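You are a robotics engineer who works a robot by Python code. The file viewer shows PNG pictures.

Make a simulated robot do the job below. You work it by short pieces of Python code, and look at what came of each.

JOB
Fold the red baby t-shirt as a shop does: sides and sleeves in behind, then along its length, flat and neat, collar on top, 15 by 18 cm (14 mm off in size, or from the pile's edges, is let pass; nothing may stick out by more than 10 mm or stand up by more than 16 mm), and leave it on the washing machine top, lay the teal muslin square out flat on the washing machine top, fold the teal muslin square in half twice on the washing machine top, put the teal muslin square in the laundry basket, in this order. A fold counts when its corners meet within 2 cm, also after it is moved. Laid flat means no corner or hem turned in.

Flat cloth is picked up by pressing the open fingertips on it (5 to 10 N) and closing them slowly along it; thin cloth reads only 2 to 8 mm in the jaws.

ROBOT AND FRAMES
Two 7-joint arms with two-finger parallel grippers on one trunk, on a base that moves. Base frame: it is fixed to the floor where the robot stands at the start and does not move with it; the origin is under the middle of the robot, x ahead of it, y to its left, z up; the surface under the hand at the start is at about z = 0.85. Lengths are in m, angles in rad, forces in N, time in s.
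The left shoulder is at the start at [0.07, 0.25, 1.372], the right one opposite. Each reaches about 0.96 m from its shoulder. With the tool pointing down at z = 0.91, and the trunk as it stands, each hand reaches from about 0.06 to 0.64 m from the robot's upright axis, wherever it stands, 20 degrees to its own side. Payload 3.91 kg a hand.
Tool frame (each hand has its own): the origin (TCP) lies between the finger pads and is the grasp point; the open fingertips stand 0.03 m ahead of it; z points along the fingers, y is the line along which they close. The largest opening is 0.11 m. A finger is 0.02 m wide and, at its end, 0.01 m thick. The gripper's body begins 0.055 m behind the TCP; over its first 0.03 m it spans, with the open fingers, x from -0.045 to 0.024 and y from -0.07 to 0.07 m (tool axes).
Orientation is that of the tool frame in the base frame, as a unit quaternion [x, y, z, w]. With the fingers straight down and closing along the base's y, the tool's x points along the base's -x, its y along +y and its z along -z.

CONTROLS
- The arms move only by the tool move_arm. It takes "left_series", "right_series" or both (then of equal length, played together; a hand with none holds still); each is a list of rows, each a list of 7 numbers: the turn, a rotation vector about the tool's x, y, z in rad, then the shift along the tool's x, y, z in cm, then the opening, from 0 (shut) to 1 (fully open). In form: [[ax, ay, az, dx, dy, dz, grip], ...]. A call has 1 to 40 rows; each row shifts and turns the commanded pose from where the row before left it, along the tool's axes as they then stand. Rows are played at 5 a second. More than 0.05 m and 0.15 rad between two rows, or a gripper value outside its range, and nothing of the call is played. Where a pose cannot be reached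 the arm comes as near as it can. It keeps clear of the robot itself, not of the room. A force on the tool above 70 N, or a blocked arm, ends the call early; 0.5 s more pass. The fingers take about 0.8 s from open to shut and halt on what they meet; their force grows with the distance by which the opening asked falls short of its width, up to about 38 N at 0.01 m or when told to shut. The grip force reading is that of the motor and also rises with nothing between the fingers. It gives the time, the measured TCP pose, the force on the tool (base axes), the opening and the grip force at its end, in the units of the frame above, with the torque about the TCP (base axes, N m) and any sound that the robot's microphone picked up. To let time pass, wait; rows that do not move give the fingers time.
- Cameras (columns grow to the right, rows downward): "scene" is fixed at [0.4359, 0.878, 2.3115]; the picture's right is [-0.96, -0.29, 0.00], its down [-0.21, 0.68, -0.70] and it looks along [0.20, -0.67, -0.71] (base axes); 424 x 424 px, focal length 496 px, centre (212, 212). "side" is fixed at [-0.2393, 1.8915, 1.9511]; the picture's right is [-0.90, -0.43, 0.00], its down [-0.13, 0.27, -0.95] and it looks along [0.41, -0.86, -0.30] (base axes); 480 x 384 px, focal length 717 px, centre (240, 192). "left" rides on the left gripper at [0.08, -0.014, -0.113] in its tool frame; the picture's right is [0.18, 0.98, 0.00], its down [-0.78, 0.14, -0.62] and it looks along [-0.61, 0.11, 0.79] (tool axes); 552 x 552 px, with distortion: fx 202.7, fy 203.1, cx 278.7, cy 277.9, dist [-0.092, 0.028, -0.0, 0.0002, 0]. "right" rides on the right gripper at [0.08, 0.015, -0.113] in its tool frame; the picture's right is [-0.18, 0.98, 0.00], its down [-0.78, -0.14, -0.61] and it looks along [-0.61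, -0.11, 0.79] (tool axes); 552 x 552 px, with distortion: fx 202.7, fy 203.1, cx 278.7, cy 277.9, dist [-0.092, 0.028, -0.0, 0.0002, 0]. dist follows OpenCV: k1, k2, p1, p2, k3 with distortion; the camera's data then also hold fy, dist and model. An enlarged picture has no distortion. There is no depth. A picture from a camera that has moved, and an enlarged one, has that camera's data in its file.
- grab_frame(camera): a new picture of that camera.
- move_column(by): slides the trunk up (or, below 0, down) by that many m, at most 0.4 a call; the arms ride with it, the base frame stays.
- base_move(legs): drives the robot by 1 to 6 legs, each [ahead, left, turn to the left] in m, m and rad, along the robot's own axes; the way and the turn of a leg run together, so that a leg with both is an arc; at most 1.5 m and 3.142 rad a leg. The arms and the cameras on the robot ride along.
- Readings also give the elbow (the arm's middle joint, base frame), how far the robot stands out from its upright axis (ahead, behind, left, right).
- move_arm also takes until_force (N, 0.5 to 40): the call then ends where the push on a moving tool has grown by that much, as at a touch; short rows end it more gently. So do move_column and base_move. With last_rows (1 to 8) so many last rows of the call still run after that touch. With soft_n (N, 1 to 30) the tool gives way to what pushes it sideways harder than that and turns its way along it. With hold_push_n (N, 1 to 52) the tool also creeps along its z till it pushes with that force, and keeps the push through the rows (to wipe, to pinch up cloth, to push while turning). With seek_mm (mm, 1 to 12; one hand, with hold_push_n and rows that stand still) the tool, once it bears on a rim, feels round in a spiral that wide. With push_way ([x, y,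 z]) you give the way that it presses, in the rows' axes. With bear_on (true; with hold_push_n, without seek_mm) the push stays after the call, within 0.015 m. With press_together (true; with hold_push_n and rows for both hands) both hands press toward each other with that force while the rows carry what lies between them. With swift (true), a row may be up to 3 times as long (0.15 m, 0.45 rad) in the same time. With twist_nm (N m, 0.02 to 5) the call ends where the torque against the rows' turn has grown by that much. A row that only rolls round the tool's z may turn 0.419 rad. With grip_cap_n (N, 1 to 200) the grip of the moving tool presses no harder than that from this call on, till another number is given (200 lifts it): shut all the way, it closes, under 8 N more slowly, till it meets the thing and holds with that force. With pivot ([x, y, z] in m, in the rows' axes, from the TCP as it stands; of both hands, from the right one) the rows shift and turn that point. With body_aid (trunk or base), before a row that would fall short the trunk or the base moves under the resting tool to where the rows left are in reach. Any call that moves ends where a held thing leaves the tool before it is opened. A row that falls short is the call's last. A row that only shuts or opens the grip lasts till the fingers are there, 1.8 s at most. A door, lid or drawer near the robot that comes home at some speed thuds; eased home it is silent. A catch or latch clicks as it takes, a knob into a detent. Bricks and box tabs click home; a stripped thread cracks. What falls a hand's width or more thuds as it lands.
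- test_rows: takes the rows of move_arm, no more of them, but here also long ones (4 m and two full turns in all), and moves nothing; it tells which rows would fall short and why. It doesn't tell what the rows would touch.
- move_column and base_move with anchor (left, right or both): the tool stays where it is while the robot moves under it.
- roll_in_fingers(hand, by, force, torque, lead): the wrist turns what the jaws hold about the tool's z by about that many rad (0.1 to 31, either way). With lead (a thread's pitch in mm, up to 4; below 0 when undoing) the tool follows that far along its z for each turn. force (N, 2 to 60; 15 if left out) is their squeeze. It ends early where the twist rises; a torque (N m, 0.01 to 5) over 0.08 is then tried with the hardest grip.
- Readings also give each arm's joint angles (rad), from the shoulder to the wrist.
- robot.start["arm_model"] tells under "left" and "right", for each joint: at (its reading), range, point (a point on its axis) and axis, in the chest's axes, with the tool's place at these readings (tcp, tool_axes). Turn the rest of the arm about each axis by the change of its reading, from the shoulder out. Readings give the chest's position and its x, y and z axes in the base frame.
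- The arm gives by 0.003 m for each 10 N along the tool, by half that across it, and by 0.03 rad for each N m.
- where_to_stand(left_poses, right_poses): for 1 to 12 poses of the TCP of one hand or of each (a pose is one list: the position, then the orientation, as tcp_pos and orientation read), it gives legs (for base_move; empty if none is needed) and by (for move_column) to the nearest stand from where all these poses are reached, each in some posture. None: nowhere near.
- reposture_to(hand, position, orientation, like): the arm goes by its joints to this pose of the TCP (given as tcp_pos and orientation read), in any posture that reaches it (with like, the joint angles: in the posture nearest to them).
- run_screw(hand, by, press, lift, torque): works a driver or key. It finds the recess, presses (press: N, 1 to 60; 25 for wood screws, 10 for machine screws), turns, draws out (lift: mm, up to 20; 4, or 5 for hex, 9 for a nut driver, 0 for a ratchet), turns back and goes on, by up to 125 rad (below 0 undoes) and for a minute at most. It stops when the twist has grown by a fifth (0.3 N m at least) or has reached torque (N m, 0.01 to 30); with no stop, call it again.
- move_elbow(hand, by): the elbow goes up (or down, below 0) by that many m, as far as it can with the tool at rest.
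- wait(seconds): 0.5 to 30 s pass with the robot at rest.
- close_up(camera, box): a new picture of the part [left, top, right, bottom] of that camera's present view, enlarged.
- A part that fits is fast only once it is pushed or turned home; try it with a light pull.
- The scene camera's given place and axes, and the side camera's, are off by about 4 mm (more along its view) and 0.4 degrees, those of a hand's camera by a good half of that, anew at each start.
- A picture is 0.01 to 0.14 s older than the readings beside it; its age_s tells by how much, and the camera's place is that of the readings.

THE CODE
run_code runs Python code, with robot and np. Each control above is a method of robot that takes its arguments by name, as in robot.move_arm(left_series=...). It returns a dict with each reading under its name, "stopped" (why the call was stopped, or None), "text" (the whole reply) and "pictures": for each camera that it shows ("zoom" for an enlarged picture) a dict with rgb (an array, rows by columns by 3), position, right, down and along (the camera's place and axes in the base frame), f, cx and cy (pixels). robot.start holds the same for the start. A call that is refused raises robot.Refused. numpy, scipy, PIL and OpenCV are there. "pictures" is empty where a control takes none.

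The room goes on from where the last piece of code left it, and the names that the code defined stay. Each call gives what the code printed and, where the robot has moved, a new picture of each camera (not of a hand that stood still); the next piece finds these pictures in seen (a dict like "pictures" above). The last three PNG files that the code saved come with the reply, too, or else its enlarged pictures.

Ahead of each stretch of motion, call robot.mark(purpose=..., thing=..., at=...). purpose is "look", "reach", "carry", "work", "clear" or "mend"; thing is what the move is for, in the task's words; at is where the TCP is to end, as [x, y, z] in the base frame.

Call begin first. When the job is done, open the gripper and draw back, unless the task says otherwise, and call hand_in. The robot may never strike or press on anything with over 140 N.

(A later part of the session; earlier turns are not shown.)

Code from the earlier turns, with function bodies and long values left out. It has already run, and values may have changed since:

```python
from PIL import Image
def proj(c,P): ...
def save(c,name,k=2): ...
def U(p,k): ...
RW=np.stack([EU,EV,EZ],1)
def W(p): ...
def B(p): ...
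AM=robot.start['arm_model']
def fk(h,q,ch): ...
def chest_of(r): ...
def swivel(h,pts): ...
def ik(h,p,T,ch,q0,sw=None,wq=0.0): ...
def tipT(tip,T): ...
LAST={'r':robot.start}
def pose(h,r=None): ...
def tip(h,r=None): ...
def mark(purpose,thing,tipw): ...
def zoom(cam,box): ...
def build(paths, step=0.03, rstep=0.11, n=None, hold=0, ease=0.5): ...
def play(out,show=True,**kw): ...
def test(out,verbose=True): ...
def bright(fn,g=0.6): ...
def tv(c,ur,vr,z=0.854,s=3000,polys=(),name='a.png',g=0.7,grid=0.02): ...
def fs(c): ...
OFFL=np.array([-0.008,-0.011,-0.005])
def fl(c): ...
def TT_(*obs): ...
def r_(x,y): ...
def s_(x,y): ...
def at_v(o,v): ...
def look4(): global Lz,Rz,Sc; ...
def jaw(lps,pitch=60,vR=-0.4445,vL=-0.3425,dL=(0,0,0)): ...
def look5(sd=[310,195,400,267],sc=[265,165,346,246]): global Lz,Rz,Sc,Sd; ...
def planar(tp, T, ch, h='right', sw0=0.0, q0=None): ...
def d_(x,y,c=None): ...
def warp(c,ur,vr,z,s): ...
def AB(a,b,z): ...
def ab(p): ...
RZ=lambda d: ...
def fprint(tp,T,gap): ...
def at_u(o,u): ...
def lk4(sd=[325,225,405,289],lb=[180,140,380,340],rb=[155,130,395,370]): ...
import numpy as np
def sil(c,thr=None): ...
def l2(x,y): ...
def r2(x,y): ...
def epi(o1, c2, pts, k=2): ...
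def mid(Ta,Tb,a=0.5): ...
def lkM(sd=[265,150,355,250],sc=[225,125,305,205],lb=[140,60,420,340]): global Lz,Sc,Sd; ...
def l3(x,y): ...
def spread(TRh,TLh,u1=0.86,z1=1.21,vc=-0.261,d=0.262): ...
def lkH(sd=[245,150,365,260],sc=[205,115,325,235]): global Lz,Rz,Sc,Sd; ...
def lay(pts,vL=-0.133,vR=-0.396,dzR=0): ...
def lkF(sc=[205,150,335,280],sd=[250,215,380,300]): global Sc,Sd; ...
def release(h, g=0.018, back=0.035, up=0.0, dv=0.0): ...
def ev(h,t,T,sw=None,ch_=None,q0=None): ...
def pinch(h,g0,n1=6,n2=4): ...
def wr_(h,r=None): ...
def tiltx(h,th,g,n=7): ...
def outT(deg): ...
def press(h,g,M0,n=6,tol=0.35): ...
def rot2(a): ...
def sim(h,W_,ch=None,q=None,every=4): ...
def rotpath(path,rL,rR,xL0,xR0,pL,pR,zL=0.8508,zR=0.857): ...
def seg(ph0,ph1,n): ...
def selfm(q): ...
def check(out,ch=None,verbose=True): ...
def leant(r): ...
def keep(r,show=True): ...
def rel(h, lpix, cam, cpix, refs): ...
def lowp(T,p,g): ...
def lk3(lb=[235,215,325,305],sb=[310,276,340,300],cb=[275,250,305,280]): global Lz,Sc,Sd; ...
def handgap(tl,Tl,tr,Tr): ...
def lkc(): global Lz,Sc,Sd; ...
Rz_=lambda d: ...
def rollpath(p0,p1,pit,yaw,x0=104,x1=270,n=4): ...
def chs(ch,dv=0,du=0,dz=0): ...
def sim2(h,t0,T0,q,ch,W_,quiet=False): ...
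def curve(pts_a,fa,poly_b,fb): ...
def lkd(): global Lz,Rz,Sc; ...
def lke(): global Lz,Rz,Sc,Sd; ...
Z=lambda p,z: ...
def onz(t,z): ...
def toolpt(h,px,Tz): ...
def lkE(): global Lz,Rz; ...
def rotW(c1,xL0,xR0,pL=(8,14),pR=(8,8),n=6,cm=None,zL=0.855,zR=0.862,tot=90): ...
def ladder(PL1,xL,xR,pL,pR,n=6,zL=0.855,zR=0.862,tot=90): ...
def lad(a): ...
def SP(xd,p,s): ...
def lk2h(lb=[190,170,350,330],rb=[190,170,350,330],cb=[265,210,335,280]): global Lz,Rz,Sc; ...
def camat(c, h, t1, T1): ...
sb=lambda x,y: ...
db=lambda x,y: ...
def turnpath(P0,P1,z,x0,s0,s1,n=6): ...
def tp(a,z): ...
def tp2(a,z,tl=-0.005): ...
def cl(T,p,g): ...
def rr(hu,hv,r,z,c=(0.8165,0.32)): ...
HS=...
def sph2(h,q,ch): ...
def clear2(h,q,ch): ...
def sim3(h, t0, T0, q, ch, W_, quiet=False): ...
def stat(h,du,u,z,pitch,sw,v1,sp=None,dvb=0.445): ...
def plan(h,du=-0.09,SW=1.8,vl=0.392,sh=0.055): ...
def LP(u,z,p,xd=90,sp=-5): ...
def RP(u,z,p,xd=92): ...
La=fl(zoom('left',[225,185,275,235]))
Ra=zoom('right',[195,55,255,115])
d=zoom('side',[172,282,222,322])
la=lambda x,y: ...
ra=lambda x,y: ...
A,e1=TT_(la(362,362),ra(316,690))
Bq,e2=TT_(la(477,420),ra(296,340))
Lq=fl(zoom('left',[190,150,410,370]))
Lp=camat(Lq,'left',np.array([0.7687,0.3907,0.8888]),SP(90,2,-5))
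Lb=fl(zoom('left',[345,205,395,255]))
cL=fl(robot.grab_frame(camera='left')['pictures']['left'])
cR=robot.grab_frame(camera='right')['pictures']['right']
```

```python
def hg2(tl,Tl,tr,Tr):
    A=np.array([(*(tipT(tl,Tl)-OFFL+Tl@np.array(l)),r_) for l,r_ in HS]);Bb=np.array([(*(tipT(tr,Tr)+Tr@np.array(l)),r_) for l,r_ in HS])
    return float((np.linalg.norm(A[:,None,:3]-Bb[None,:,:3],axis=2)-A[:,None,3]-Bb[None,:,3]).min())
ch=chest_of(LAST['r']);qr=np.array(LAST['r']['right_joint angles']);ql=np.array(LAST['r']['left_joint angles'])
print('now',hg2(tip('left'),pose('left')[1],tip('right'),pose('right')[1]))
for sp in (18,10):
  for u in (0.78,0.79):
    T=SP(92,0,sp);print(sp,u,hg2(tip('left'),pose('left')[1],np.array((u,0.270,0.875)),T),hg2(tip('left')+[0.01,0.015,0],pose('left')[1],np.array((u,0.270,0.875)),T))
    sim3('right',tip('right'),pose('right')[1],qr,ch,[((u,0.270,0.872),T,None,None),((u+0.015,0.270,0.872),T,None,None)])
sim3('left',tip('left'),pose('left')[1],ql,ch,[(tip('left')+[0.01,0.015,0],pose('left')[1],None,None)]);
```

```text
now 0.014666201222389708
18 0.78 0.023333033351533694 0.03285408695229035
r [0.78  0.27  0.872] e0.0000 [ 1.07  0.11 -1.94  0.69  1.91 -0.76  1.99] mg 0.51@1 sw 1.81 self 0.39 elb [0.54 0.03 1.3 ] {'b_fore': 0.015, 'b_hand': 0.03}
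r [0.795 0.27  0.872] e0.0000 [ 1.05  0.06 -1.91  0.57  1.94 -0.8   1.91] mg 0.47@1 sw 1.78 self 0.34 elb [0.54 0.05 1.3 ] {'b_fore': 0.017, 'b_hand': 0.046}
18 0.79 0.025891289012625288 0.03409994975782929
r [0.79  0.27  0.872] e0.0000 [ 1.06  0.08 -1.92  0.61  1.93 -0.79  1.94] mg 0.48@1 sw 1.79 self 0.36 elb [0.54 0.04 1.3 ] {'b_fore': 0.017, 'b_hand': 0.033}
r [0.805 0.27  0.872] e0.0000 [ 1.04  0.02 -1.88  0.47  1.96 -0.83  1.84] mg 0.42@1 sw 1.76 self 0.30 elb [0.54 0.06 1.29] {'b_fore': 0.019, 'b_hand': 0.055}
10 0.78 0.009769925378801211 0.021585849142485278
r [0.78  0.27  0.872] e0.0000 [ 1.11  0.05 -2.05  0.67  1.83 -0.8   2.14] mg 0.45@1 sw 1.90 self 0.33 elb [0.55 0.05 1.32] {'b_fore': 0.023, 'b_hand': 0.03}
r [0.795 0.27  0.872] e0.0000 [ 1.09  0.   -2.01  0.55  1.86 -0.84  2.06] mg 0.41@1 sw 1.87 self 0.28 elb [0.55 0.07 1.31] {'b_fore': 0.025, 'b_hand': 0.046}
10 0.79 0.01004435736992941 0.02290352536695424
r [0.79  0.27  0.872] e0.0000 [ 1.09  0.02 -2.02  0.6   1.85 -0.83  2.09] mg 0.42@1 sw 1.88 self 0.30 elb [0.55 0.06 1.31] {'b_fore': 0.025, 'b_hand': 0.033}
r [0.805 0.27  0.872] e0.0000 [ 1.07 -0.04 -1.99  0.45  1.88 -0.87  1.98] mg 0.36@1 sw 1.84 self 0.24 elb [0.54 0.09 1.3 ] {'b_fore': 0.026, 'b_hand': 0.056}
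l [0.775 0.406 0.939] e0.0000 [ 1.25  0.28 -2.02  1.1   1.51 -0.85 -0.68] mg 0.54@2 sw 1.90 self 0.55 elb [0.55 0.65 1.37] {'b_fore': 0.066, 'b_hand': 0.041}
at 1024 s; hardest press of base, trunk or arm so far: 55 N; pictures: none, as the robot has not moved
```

```python
mark('mend','teal muslin square, corner stack hanging over the pile',(0.799,0.268,0.88))
Tn=SP(92,0,15);tl=tip('left');Tl=pose('left')[1]
o=build({'right':[((0.780,0.264,0.915),mid(pose('right')[1],Tn,0.8),0.04),((0.785,0.268,0.897),Tn,0.04)],'left':[(tl+[0.008,0.010,0],Tl,0.034),(tl+[0.01,0.012,0],Tl,0.034)]},step=0.014)
if test(o,False): r=play(o)
M0=np.array(r['right_moment']);F0=np.array(r['right_wrist_force'])
o=build({'right':[((0.785,0.268,0.868),Tn,0.04)]},step=0.003,ease=0)
if test(o,False): r=play(o,until_force=3.5)
M=RW.T@(np.array(r['right_moment'])-M0);F=RW.T@(np.array(r['right_wrist_force'])-F0);print(M.round(3),F.round(1))
Lz=fl(zoom('left',[200,150,400,350]));save(Lz,'a.png',2);bright('a.png',0.45)
Rz=zoom('right',[170,10,450,290]);save(Rz,'b.png',2);bright('b.png',0.45)
```

```text
t 1025.1 stopped None stand [0.1193 0.2963 0.0156 1.5045]
  left tip [0.7745 0.4036 0.9391] z [ 0.07 -0.08 -0.99] x [ 0.    1.   -0.08] F [ 0.1 -0.2 -0.4] gap 0.0325 gf 0.1
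     q [ 1.26  0.28 -2.04  1.11  1.52 -0.84 -0.66] elb [0.553 0.645 1.378] sw 1.91 {'basket': -0.117}
  right tip [0.7843 0.2692 0.8965] z [-0.01  0.26 -0.97] x [-0.04  0.97  0.26] F [-0.2  0.8  0.9] gap 0.0406 gf 0.2
     q [ 1.14  0.13 -1.99  0.8   1.84 -0.77  2.13] elb [0.554 0.017 1.331] sw 1.86 {'basket': -0.126}
t 1027.6 stopped stopped in row 10 (right hand): the force on the tool changed by as much as was asked; the commanded pose now lies on the row's line, as far along as the tool got stand [0.1193 0.2963 0.0156 1.5045]
  left tip [0.7744 0.4032 0.939 ] z [ 0.07 -0.08 -0.99] x [ 0.    1.   -0.08] F [-0.1 -0.1 -0.5] gap 0.0325 gf 0.0
     q [ 1.26  0.28 -2.04  1.11  1.52 -0.84 -0.66] elb [0.553 0.645 1.378] sw 1.91 {'basket': -0.117}
  right tip [0.7853 0.2679 0.8768] z [-0.01  0.26 -0.97] x [-0.04  0.97  0.26] F [-0.2  0.8  3.5] gap 0.0394 gf 0.0
     q [ 1.09  0.1  -1.96  0.7   1.85 -0.78  2.06] elb [0.544 0.031 1.313] sw 1.82 {'basket': -0.136}
[ 0.048 -0.047  0.   ] [0.  0.  2.6]
at 1028 s; hardest press of base, trunk or arm so far: 55 N; pictures: scene, right, left, side, a.png, b.png
```

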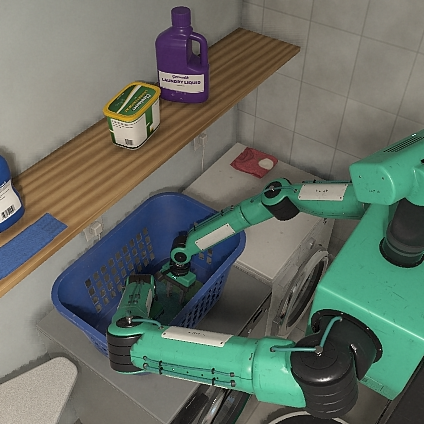

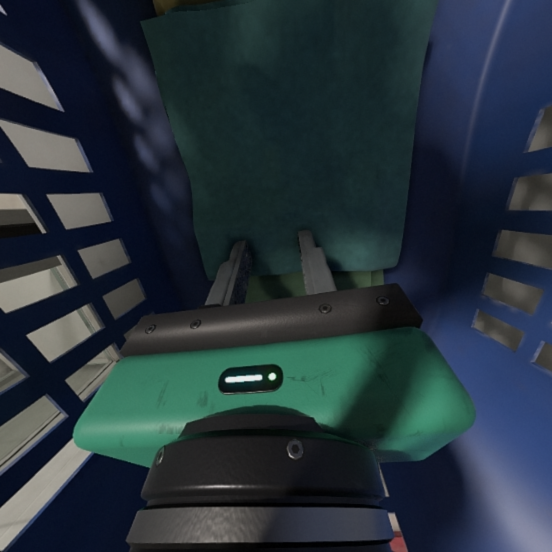

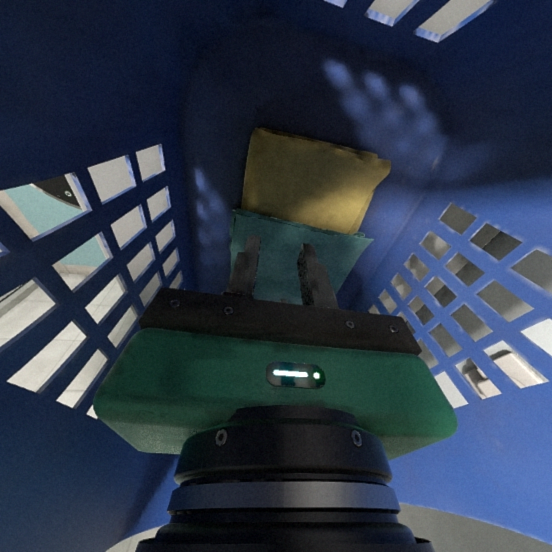

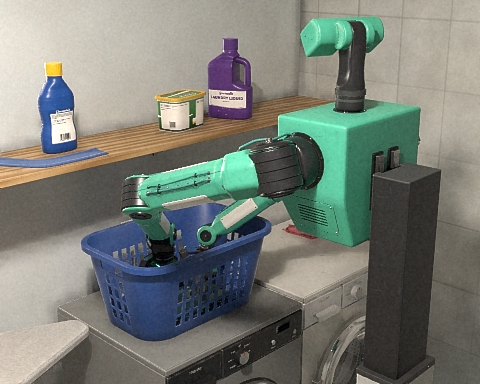

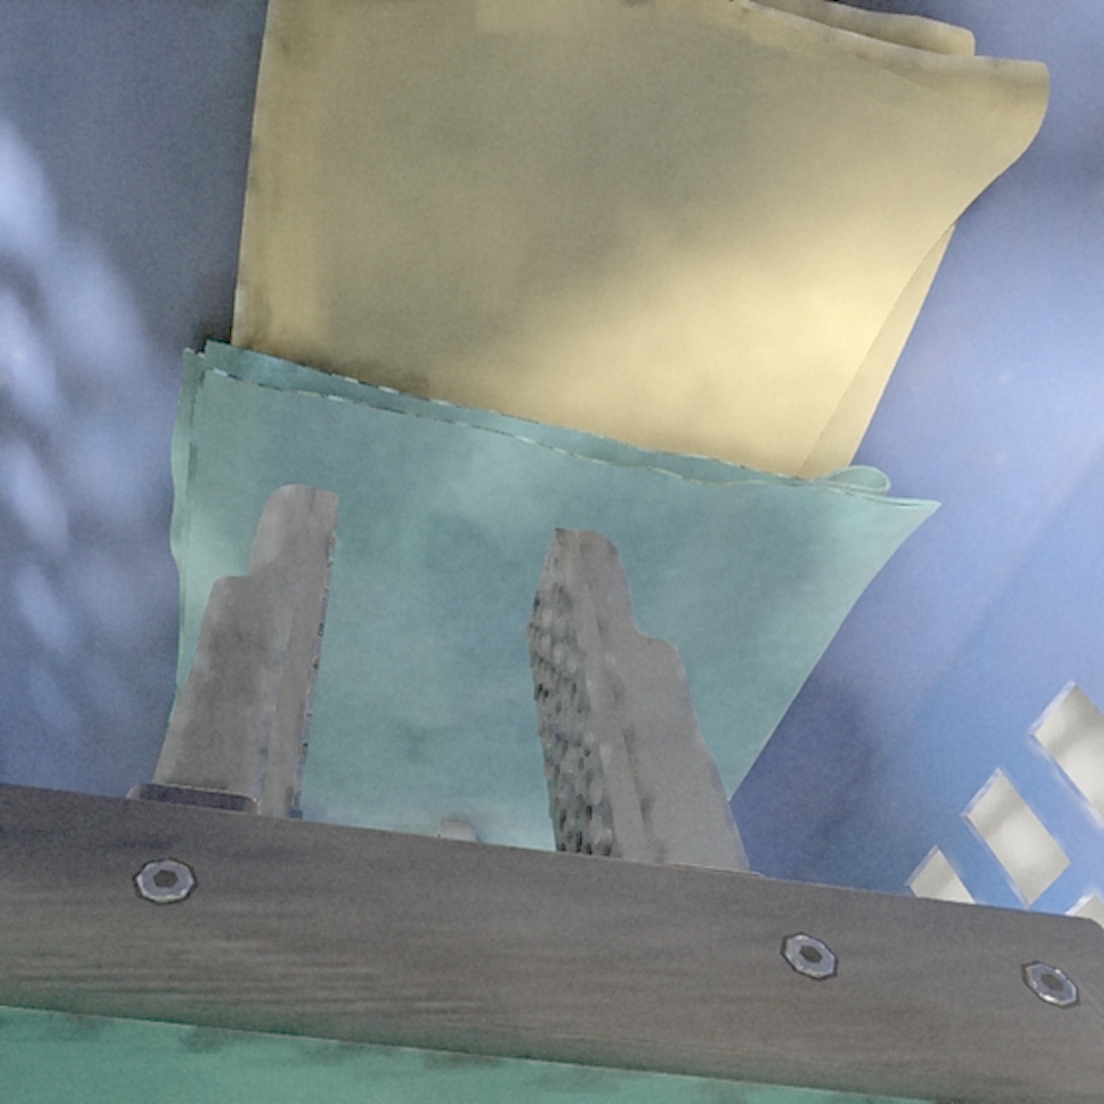

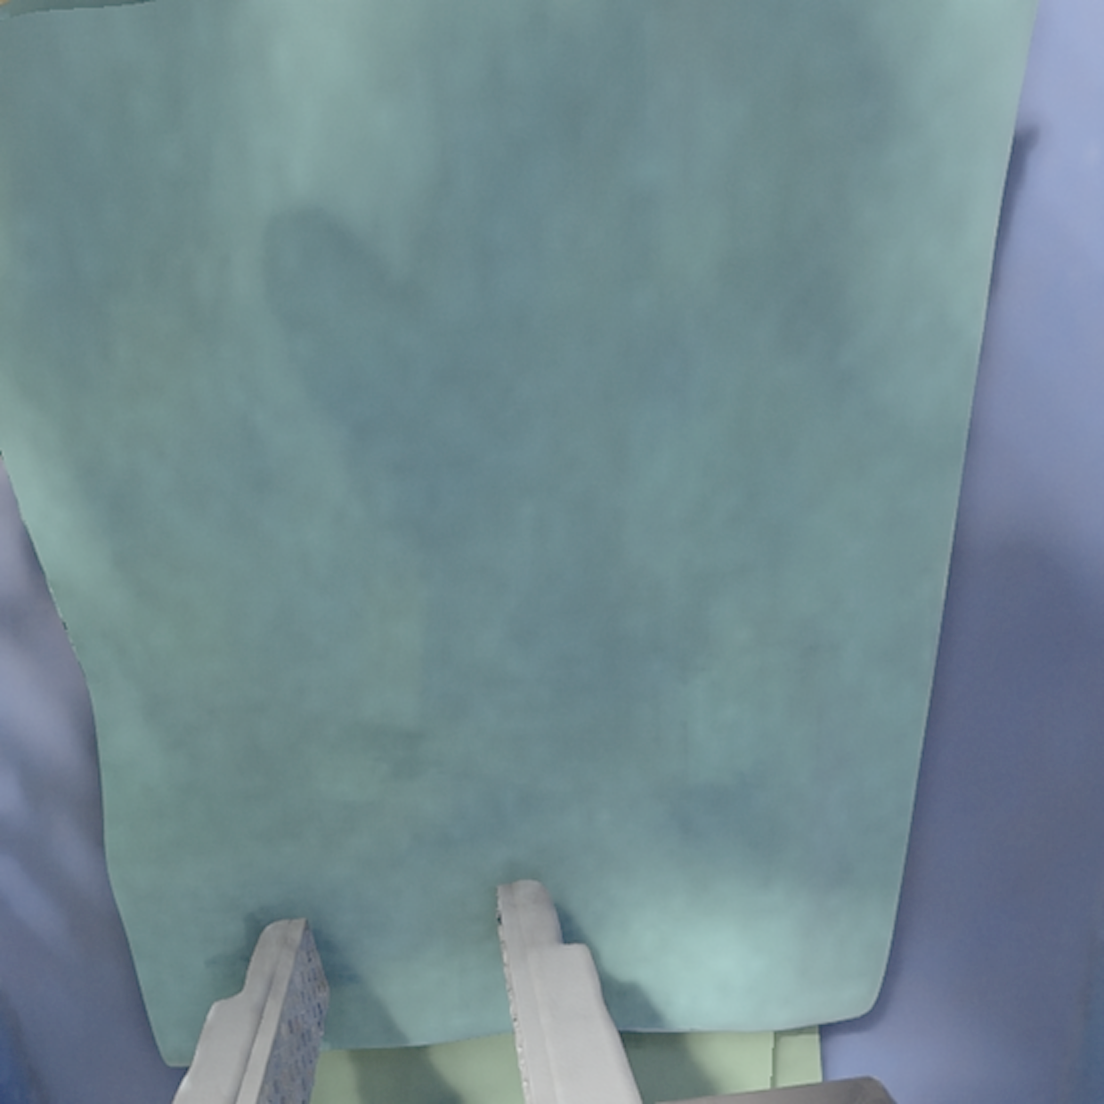

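```python
t0=tip('right');T0=pose('right')[1]
seq=[(t0+np.array((0.015,0,0))*a,Rz_(-0.8*a)@T0,0.04) for a in (0,0.1,0.3,0.55,0.78,0.93,1.0)]
o={'right':[(tipT(t,T),T,g) for t,T,g in seq]}
if test(o,False): r=play(o,hold_push_n=4,bear_on=True)
Lz=fl(zoom('left',[200,150,400,350]));save(Lz,'a.png',2);bright('a.png',0.45)
La=fl(zoom('left',[220,190,270,240]));save(La,'b.png',2);bright('b.png',0.4)
Rz=robot.grab_frame(camera='right')['pictures']['right'];save(Rz,'c.png',2);bright('c.png',0.45)
```

```text
t 1029.3 stopped None stand [0.1192 0.2963 0.0156 1.5043]
  left tip [0.7741 0.4035 0.9393] z [ 0.07 -0.08 -0.99] x [ 0.    1.   -0.08] F [-0.2 -0.1 -0.4] gap 0.0325 gf 0.0
     q [ 1.26  0.28 -2.04  1.11  1.52 -0.84 -0.66] elb [0.553 0.645 1.378] sw 1.91 {'basket': -0.116}
  right tip [0.8004 0.2679 0.8758] z [-0.01  0.26 -0.97] x [-0.02  0.96  0.26] F [-2.3  0.6  4.8] gap 0.0394 gf 0.0
     q [ 1.07  0.05 -1.92  0.57  1.88 -0.83  1.98] elb [0.541 0.051 1.305] sw 1.78 {'basket': -0.137}
at 1029 s; hardest press of base, trunk or arm so far: 55 N; pictures: scene, right, side, a.png, b.png, c.png
```

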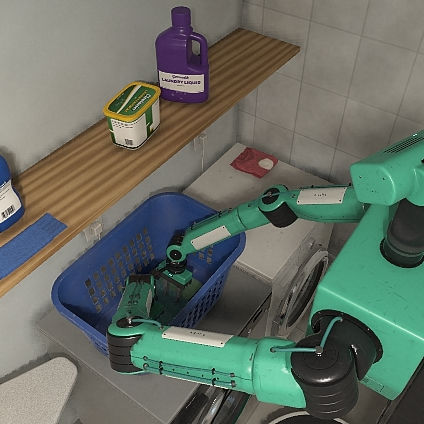

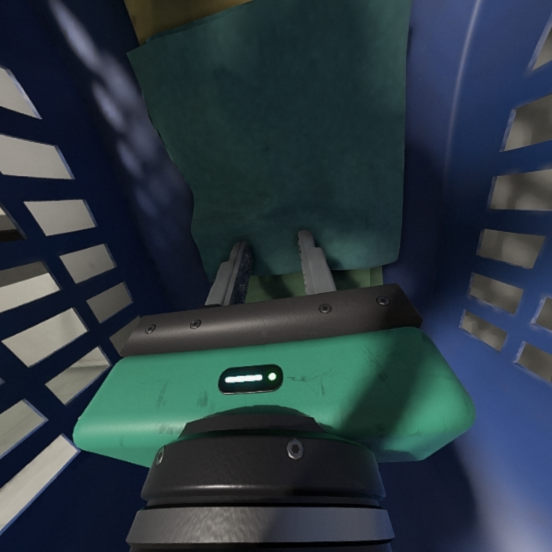

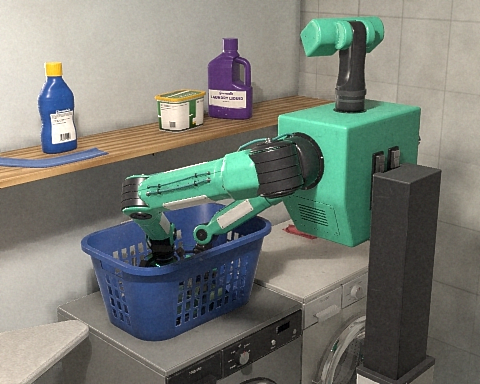

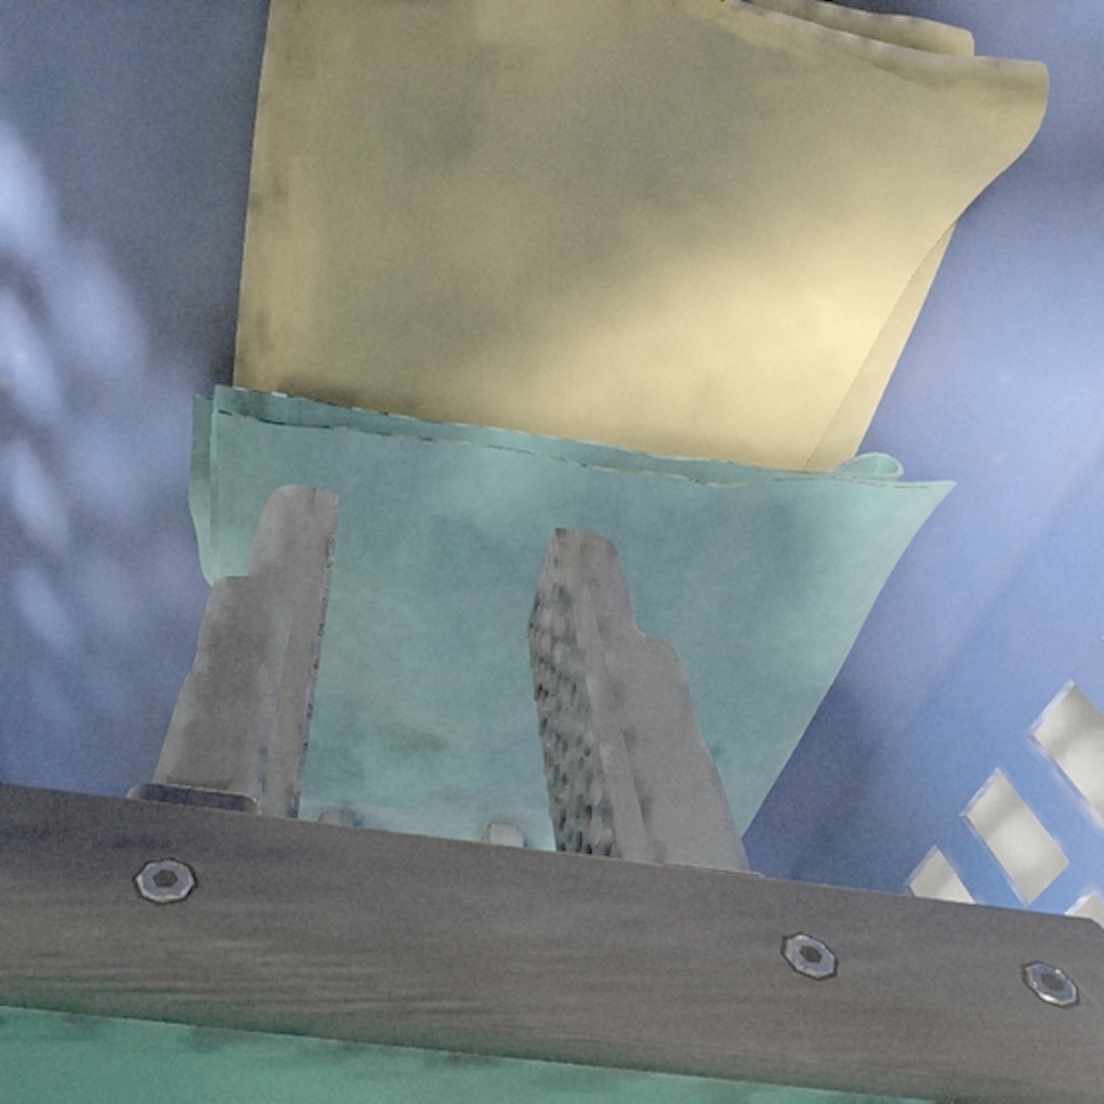

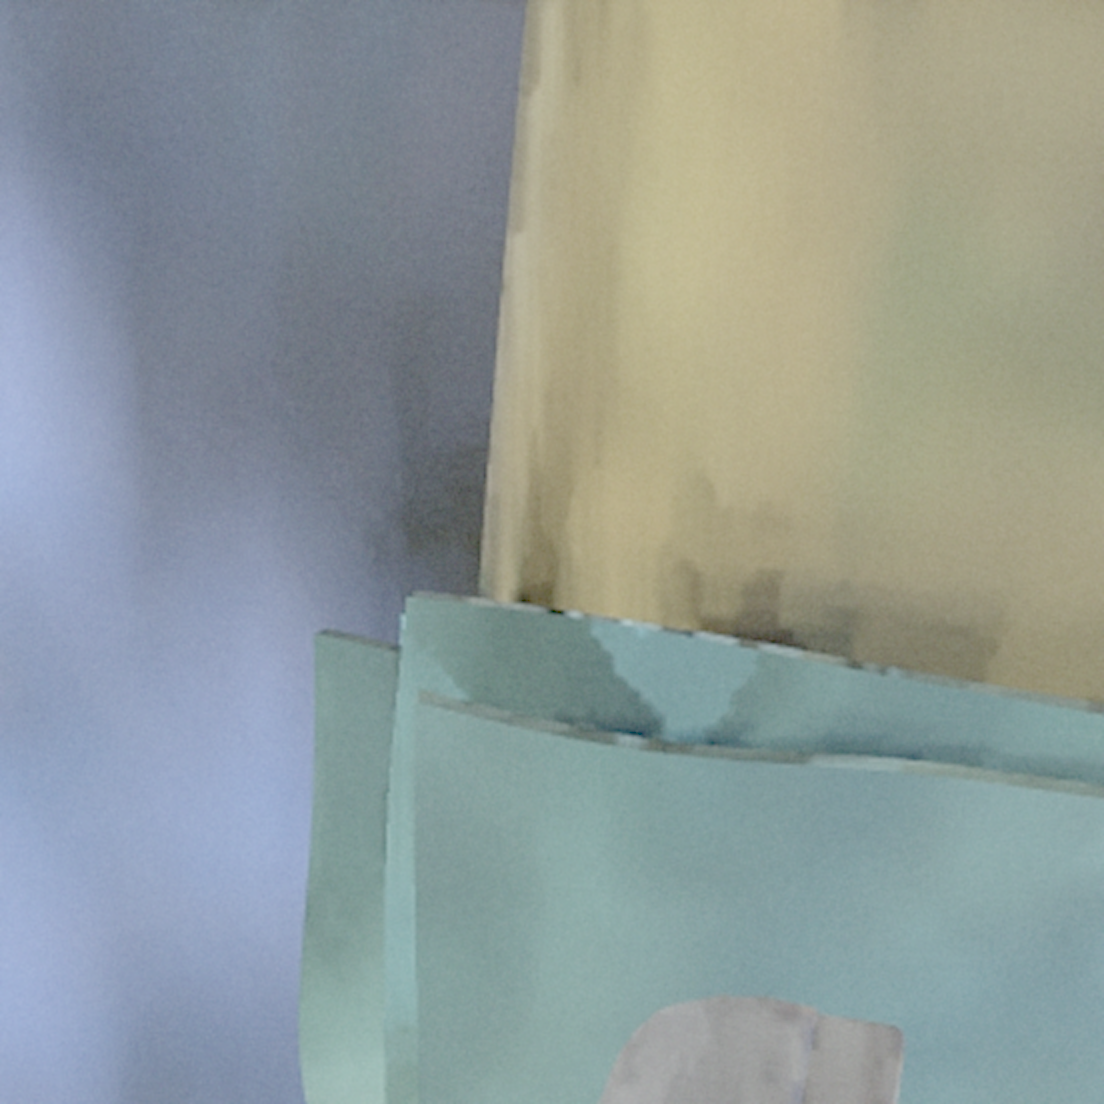

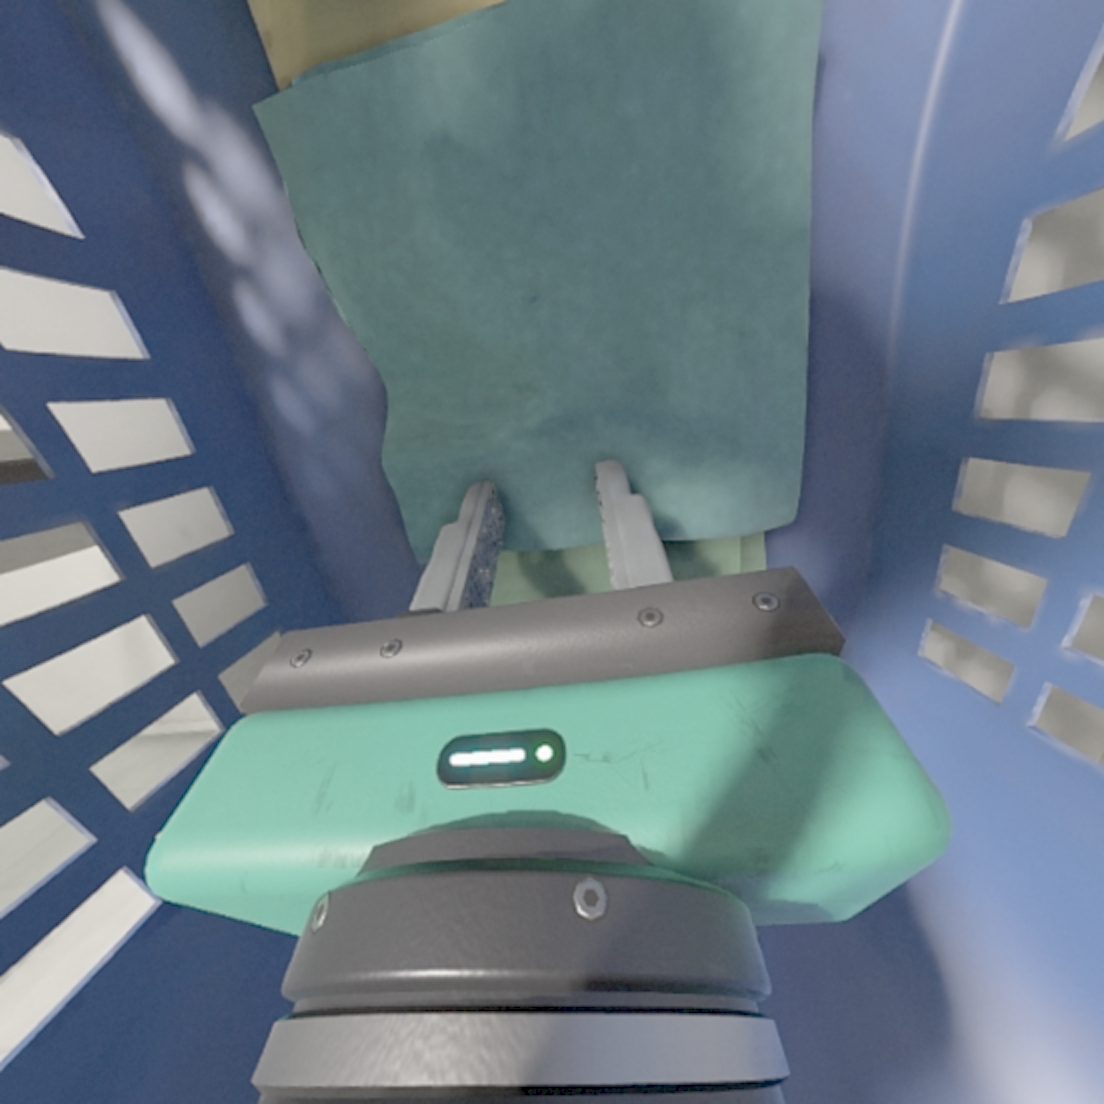

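```python
Ra=zoom('right',[110,35,190,155]);save(Ra,'a.png',2);bright('a.png',0.4)
ch=chest_of(LAST['r']);Q={h:np.array(LAST['r'][h+'_joint angles']) for h in ('left','right')}
def stat2(h,du,dv,t,T,sw):
    c2=chs(ch,du=du,dv=dv);q=Q[h].copy();q,e=ik(h,tipT(t,T),T,c2,q,wq=0.001)
    if sw is not None:
        s0=swivel(h,fk(h,q,c2)[2])
        for s in np.linspace(s0,sw,4)[1:]: q,e=ik(h,tipT(t,T),T,c2,q,sw=s,wq=0.0005)
    c=clear2(h,q,c2);rg=np.array(AM[h]['range'])
    return '%.3f/%.3f q4 %.2f mg %.2f%s'%(min(c['b_fore'],c['b_up']),c['b_hand'],q[3],np.minimum(q-rg[:,0],rg[:,1]-q).min(),' X' if e>0.002 else '  ')
for h,v,z,sps,dvs in [('right',0.338,0.860,(5,15),(0,0.10)),('left',0.322,0.855,(-5,-12),(0,-0.08))]:
  for sp in sps:
    for du in (0.03,0.06):
      for dv in dvs:
        print(h,sp,du,dv,' | '.join(stat2(h,du,dv,(u,v,z),SP(90,0,sp),sw) for u in (0.805,0.822) for sw in (None,2.4)))
```

```text
right 5 0.03 0 0.019/0.061 q4 0.28 mg 0.18   | 0.025/0.061 q4 0.29 mg 0.01   | 0.017/0.072 q4 0.11 mg 0.07 X | 0.017/0.072 q4 0.10 mg 0.07 X
right 5 0.03 0.1 0.037/0.061 q4 0.69 mg 0.47   | 0.051/0.061 q4 0.69 mg 0.04   | 0.038/0.067 q4 0.55 mg 0.42   | 0.053/0.067 q4 0.55 mg 0.05  
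right 5 0.06 0 0.041/0.061 q4 0.62 mg 0.30   | 0.054/0.061 q4 0.62 mg 0.01   | 0.041/0.067 q4 0.47 mg 0.25   | 0.053/0.067 q4 0.47 mg 0.01  
right 5 0.06 0.1 0.051/0.061 q4 0.87 mg 0.45   | 0.067/0.061 q4 0.87 mg 0.03   | 0.056/0.067 q4 0.77 mg 0.47   | 0.072/0.067 q4 0.77 mg 0.04  
right 15 0.03 0 0.019/0.059 q4 0.45 mg 0.30   | 0.033/0.059 q4 0.45 mg 0.01   | 0.015/0.066 q4 0.11 mg 0.07   | 0.014/0.066 q4 0.10 mg 0.07  
right 15 0.03 0.1 0.028/0.059 q4 0.72 mg 0.55   | 0.049/0.059 q4 0.72 mg 0.06   | 0.031/0.065 q4 0.59 mg 0.50   | 0.051/0.065 q4 0.59 mg 0.07  
right 15 0.06 0 0.037/0.059 q4 0.70 mg 0.40   | 0.056/0.059 q4 0.70 mg 0.01   | 0.039/0.065 q4 0.58 mg 0.35   | 0.058/0.065 q4 0.58 mg 0.01  
right 15 0.06 0.1 0.043/0.059 q4 0.90 mg 0.55   | 0.064/0.059 q4 0.90 mg 0.05   | 0.047/0.065 q4 0.80 mg 0.58   | 0.070/0.065 q4 0.80 mg 0.06  
left -5 0.03 0 0.029/0.069 q4 0.50 mg 0.34   | 0.045/0.069 q4 0.50 mg 0.01   | 0.027/0.059 q4 0.24 mg 0.20   | 0.034/0.059 q4 0.23 mg 0.01  
left -5 0.03 -0.08 0.035/0.069 q4 0.69 mg 0.52   | 0.056/0.069 q4 0.69 mg 0.05   | 0.038/0.059 q4 0.55 mg 0.47   | 0.057/0.059 q4 0.55 mg 0.06  
left -5 0.06 0 0.045/0.069 q4 0.73 mg 0.42   | 0.066/0.069 q4 0.73 mg 0.01   | 0.048/0.059 q4 0.61 mg 0.38   | 0.069/0.059 q4 0.61 mg 0.01  
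left -5 0.06 -0.08 0.050/0.069 q4 0.87 mg 0.55   | 0.071/0.069 q4 0.87 mg 0.04   | 0.054/0.059 q4 0.78 mg 0.56   | 0.077/0.059 q4 0.78 mg 0.05  
left -12 0.03 0 0.025/0.068 q4 0.55 mg 0.40   | 0.046/0.068 q4 0.55 mg 0.02   | 0.027/0.058 q4 0.36 mg 0.32   | 0.041/0.058 q4 0.35 mg 0.02  
left -12 0.03 -0.08 0.029/0.068 q4 0.71 mg 0.58   | 0.054/0.068 q4 0.71 mg 0.07   | 0.032/0.058 q4 0.57 mg 0.52   | 0.056/0.058 q4 0.57 mg 0.07  
left -12 0.06 0 0.040/0.068 q4 0.77 mg 0.49   | 0.066/0.068 q4 0.77 mg 0.02   | 0.043/0.058 q4 0.66 mg 0.44   | 0.069/0.058 q4 0.66 mg 0.02  
left -12 0.06 -0.08 0.042/0.068 q4 0.89 mg 0.63   | 0.069/0.068 q4 0.89 mg 0.06   | 0.047/0.058 q4 0.79 mg 0.61   | 0.075/0.058 q4 0.79 mg 0.06
at 1029 s; hardest press of base, trunk or arm so far: 55 N; pictures: a.png
```

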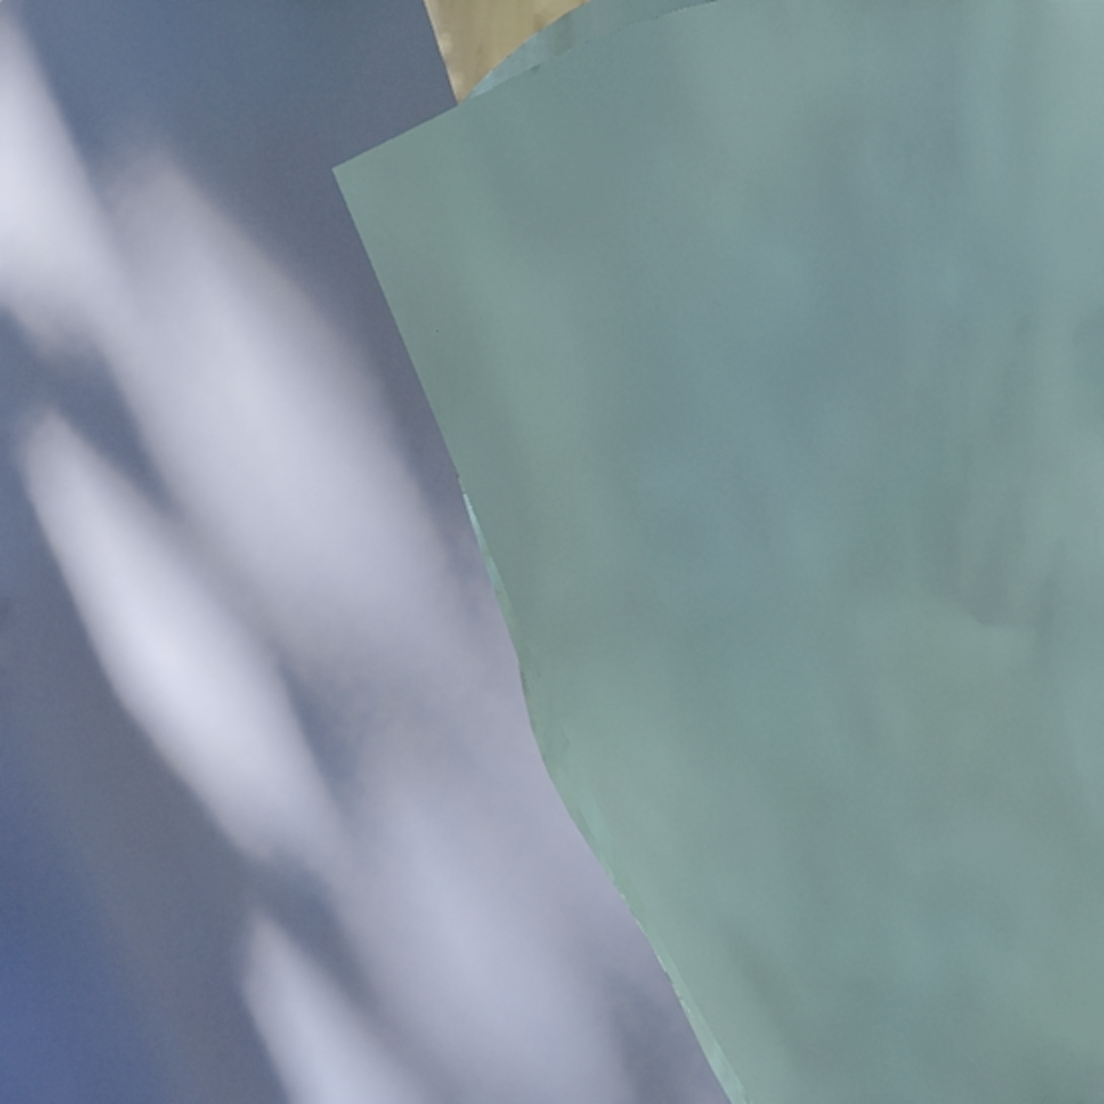

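```python
tr=tip('right');Tr=pose('right')[1]
Rw=[(tr+[0,-0.002,0.03],Tr,0.04),((0.80,0.245,1.03),SP(98,10,17),0.05),((0.77,0.21,1.15),SP(112,26,14),0.06),((0.70,0.17,1.22),SP(125,40,8),0.07)]
c2=chs(ch,du=0.058)
sim3('right',tr,Tr,Q['right'],ch,[(a[0],a[1],None,None) for a in Rw]+[((0.758,0.17,1.22),Rw[-1][1],c2,None)])
tl=tip('left');Tl=pose('left')[1];TP=SP(90,0,-5)
sim3('left',tl,Tl,Q['left'],ch,[(tl+[0.058,0,0],Tl,c2,None),((0.825,0.316,0.895),TP,None,None),((0.825,0.316,0.852),TP,None,None),((0.843,0.315,0.852),TP,None,None)])
o=build({'right':Rw},step=0.03)
print(min(hg2(tl,Tl,p+0.03*T[:,2],T) for p,T,g in o['right']),test(o,False))
```

```text
r [0.8   0.266 0.906] e0.0000 [ 1.13  0.11 -1.93  0.7   1.86 -0.83  2.06] mg 0.48@1 sw 1.81 self 0.35 elb [0.55 0.03 1.33] {'b_fore': 0.037, 'b_hand': 0.061}
r [0.8   0.245 1.03 ] e0.0000 [ 1.39  0.35 -2.02  1.25  1.67 -0.72  2.29] mg 0.54@2 sw 1.91 self 0.44 elb [ 0.57 -0.07  1.43] {'b_fore': 0.064, 'b_hand': 0.065}
r [0.77 0.21 1.15] e0.0000 [ 1.67  0.52 -2.12  1.72  1.24 -0.74  2.54] mg 0.44@2 sw 1.99 self 0.66 elb [ 0.55 -0.13  1.53] {'b_hand': 0.06}
r [0.7  0.17 1.22] e0.0000 [ 1.81  0.66 -2.17  2.15  0.76 -1.01  2.75] mg 0.25@6 sw 1.98 self 0.83 elb [ 0.52 -0.18  1.57] {}
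r [0.758 0.17  1.22 ] e0.0000 [ 1.81  0.66 -2.17  2.15  0.76 -1.01  2.75] mg 0.25@6 sw 1.98 self 0.94 elb [ 0.58 -0.18  1.57] {}
l [0.832 0.404 0.939] e0.0000 [ 1.26  0.27 -2.04  1.09  1.52 -0.84 -0.67] mg 0.53@2 sw 1.91 self 0.55 elb [0.61 0.64 1.37] {'b_hand': 0.046}
l [0.825 0.316 0.895] e0.0000 [ 1.13  0.03 -1.99  0.76  1.61 -0.9  -0.79] mg 0.43@1 sw 1.80 self 0.31 elb [0.6  0.55 1.33] {'b_hand': 0.062}
l [0.825 0.316 0.852] e0.0000 [ 1.03 -0.06 -1.96  0.53  1.65 -0.88 -0.93] mg 0.34@1 sw 1.76 self 0.22 elb [0.58 0.51 1.29] {'b_fore': 0.044, 'b_hand': 0.055}
l [0.843 0.315 0.852] e0.0000 [ 0.99 -0.16 -1.91  0.29  1.7  -0.92 -1.1 ] mg 0.24@1 sw 1.71 self 0.12 elb [0.57 0.47 1.28] {'b_fore': 0.042, 'b_hand': 0.038}
0.011412372845831617 True
at 1029 s; hardest press of base, trunk or arm so far: 55 N; pictures: scene, side
```

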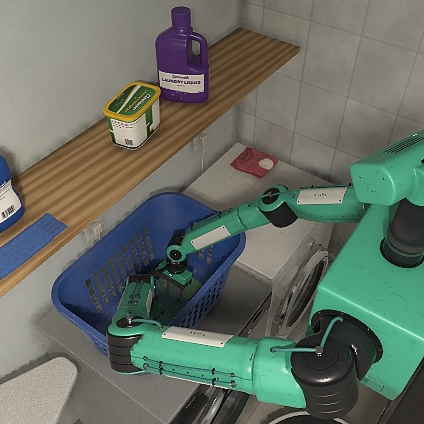

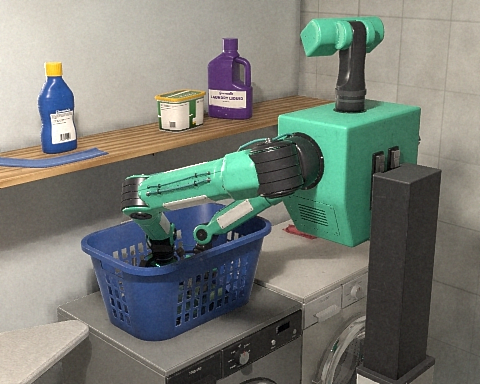

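```python
c=zoom('scene',[235,330,315,410]);save(c,'a.png',2);bright('a.png',0.6);Sc=fs(c)
for k,box,n in [('right',(290,110,350,170),'b.png'),('left',(220,110,280,170),'c.png')]:
    Image.fromarray(robot.start['pictures'][k]['rgb']).crop(box).resize((840,840),Image.LANCZOS).save(n)
print(TT_((robot.start['pictures']['right'],321.5,138),(robot.start['pictures']['left'],249.5,136.5)))
print(LAST['r']['stands out'])
```

```text
(array([0.4799, 0.091 , 0.4267]), array([21.2, 21.2]))
[0.74, 0.29, 0.43, 0.34]
at 1029 s; hardest press of base, trunk or arm so far: 55 N; pictures: a.png, b.png, c.png
```

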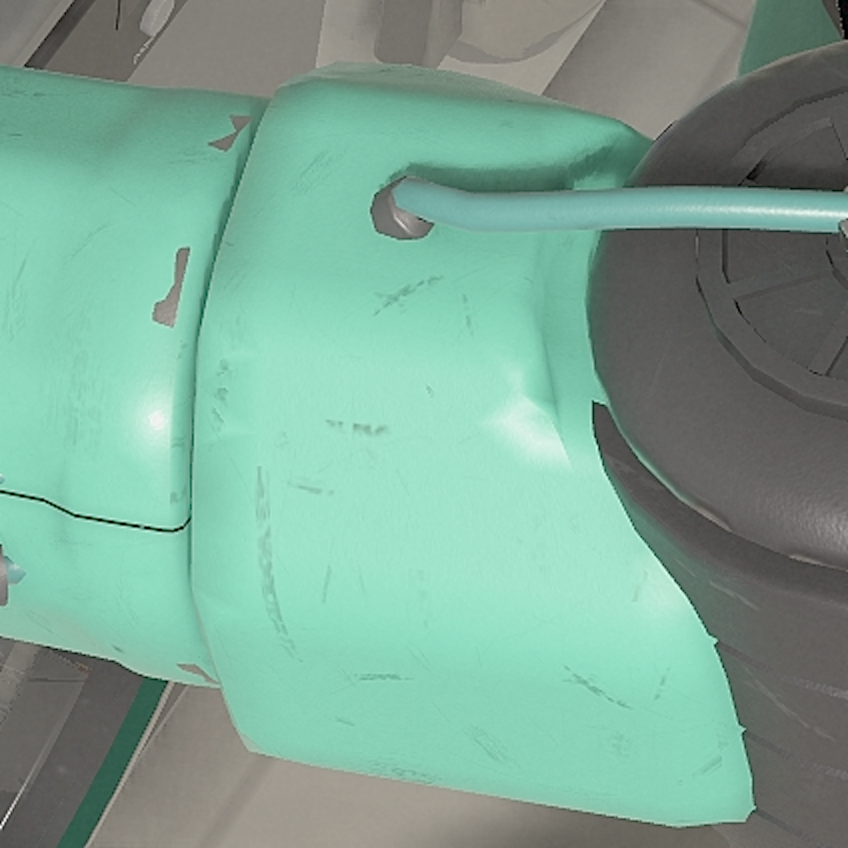

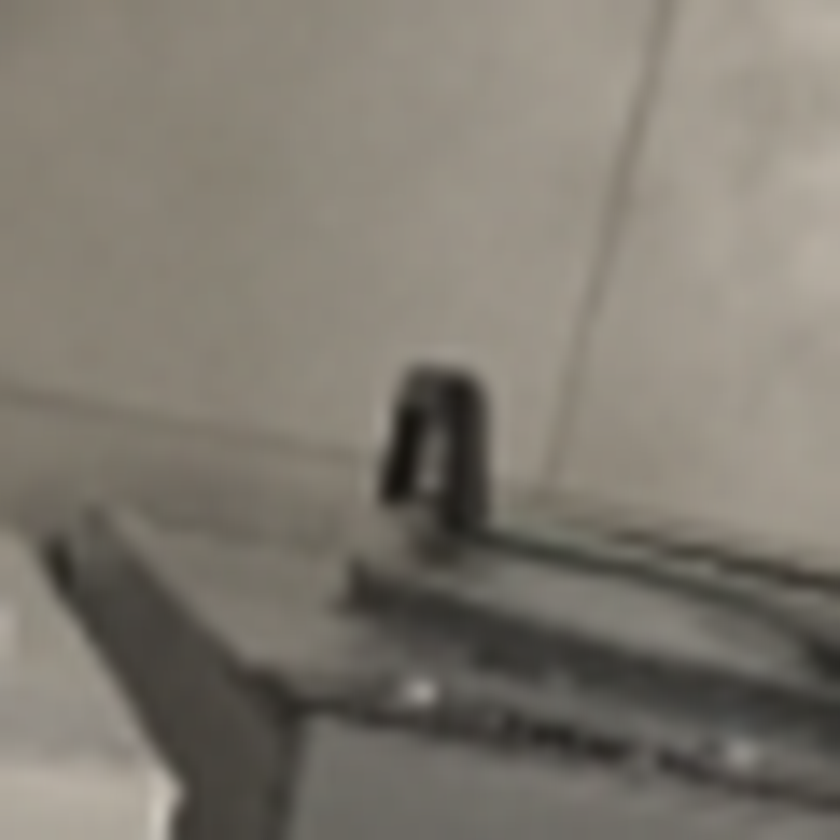

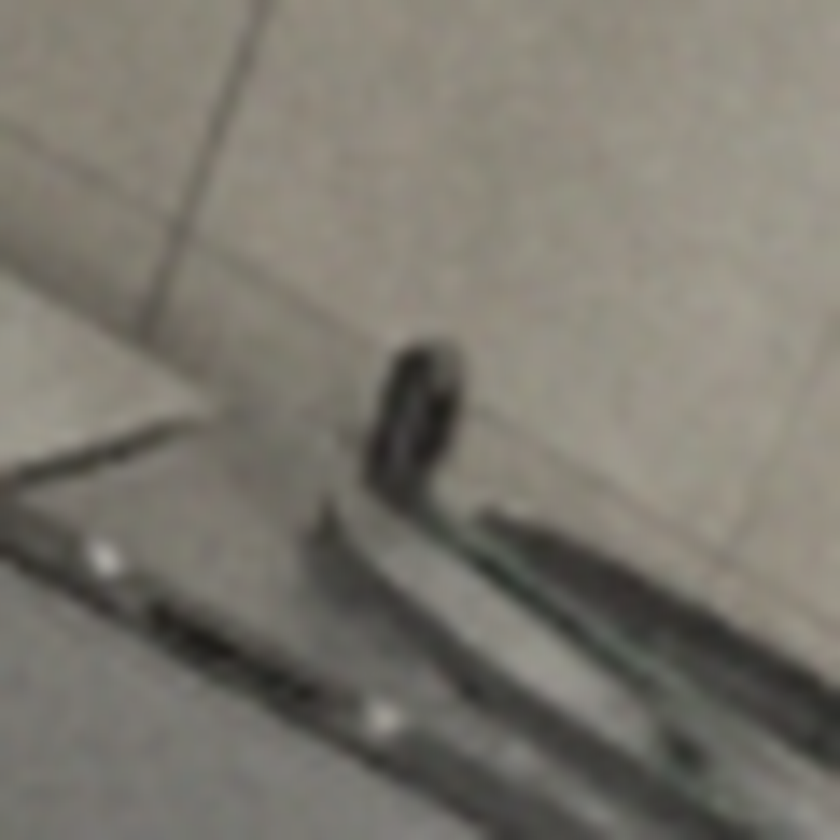

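```python
mark('clear','right hand from the laundry basket',(0.70,0.17,1.22))
Rw=[(tr+[0,-0.006,0.03],Tr,0.04),((0.80,0.235,1.03),SP(98,10,17),0.05),((0.77,0.205,1.15),SP(112,26,14),0.06),((0.70,0.17,1.22),SP(125,40,8),0.07)]
o=build({'right':Rw},step=0.03)
print(min(hg2(tl,Tl,p+0.03*T[:,2],T) for p,T,g in o['right']))
if test(o,False): r=play(o)
Lprev=fl(zoom('left',[220,190,270,240]));save(Lprev,'a.png',2);bright('a.png',0.4)
Lprev2=fl(zoom('left',[335,210,385,260]));save(Lprev2,'b.png',2);bright('b.png',0.4)
Rz=robot.grab_frame(camera='right')['pictures']['right'];save(Rz,'c.png',2);bright('c.png',0.5)
```

```text
0.01742060397086158
t 1033.7 stopped None stand [0.1193 0.2963 0.0156 1.5036]
  left tip [0.7745 0.4027 0.9394] z [ 0.07 -0.08 -0.99] x [ 0.    1.   -0.08] F [ 0.1 -0.2 -0.1] gap 0.0325 gf 0.1
     q [ 1.26  0.28 -2.04  1.11  1.52 -0.84 -0.66] elb [0.553 0.645 1.377] sw 1.91 {'basket': -0.116}
  right tip [0.6972 0.1712 1.219 ] z [ 0.58  0.11 -0.81] x [-0.52  0.81 -0.26] F [-0.4 -0.4 -0.3] gap 0.0705 gf 0.0
     q [ 1.67  0.71 -2.    2.16  0.75 -1.13  2.66] elb [ 0.511 -0.196  1.526] sw 1.83 {}
at 1034 s; hardest press of base, trunk or arm so far: 55 N; pictures: scene, right, side, a.png, b.png, c.png
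```

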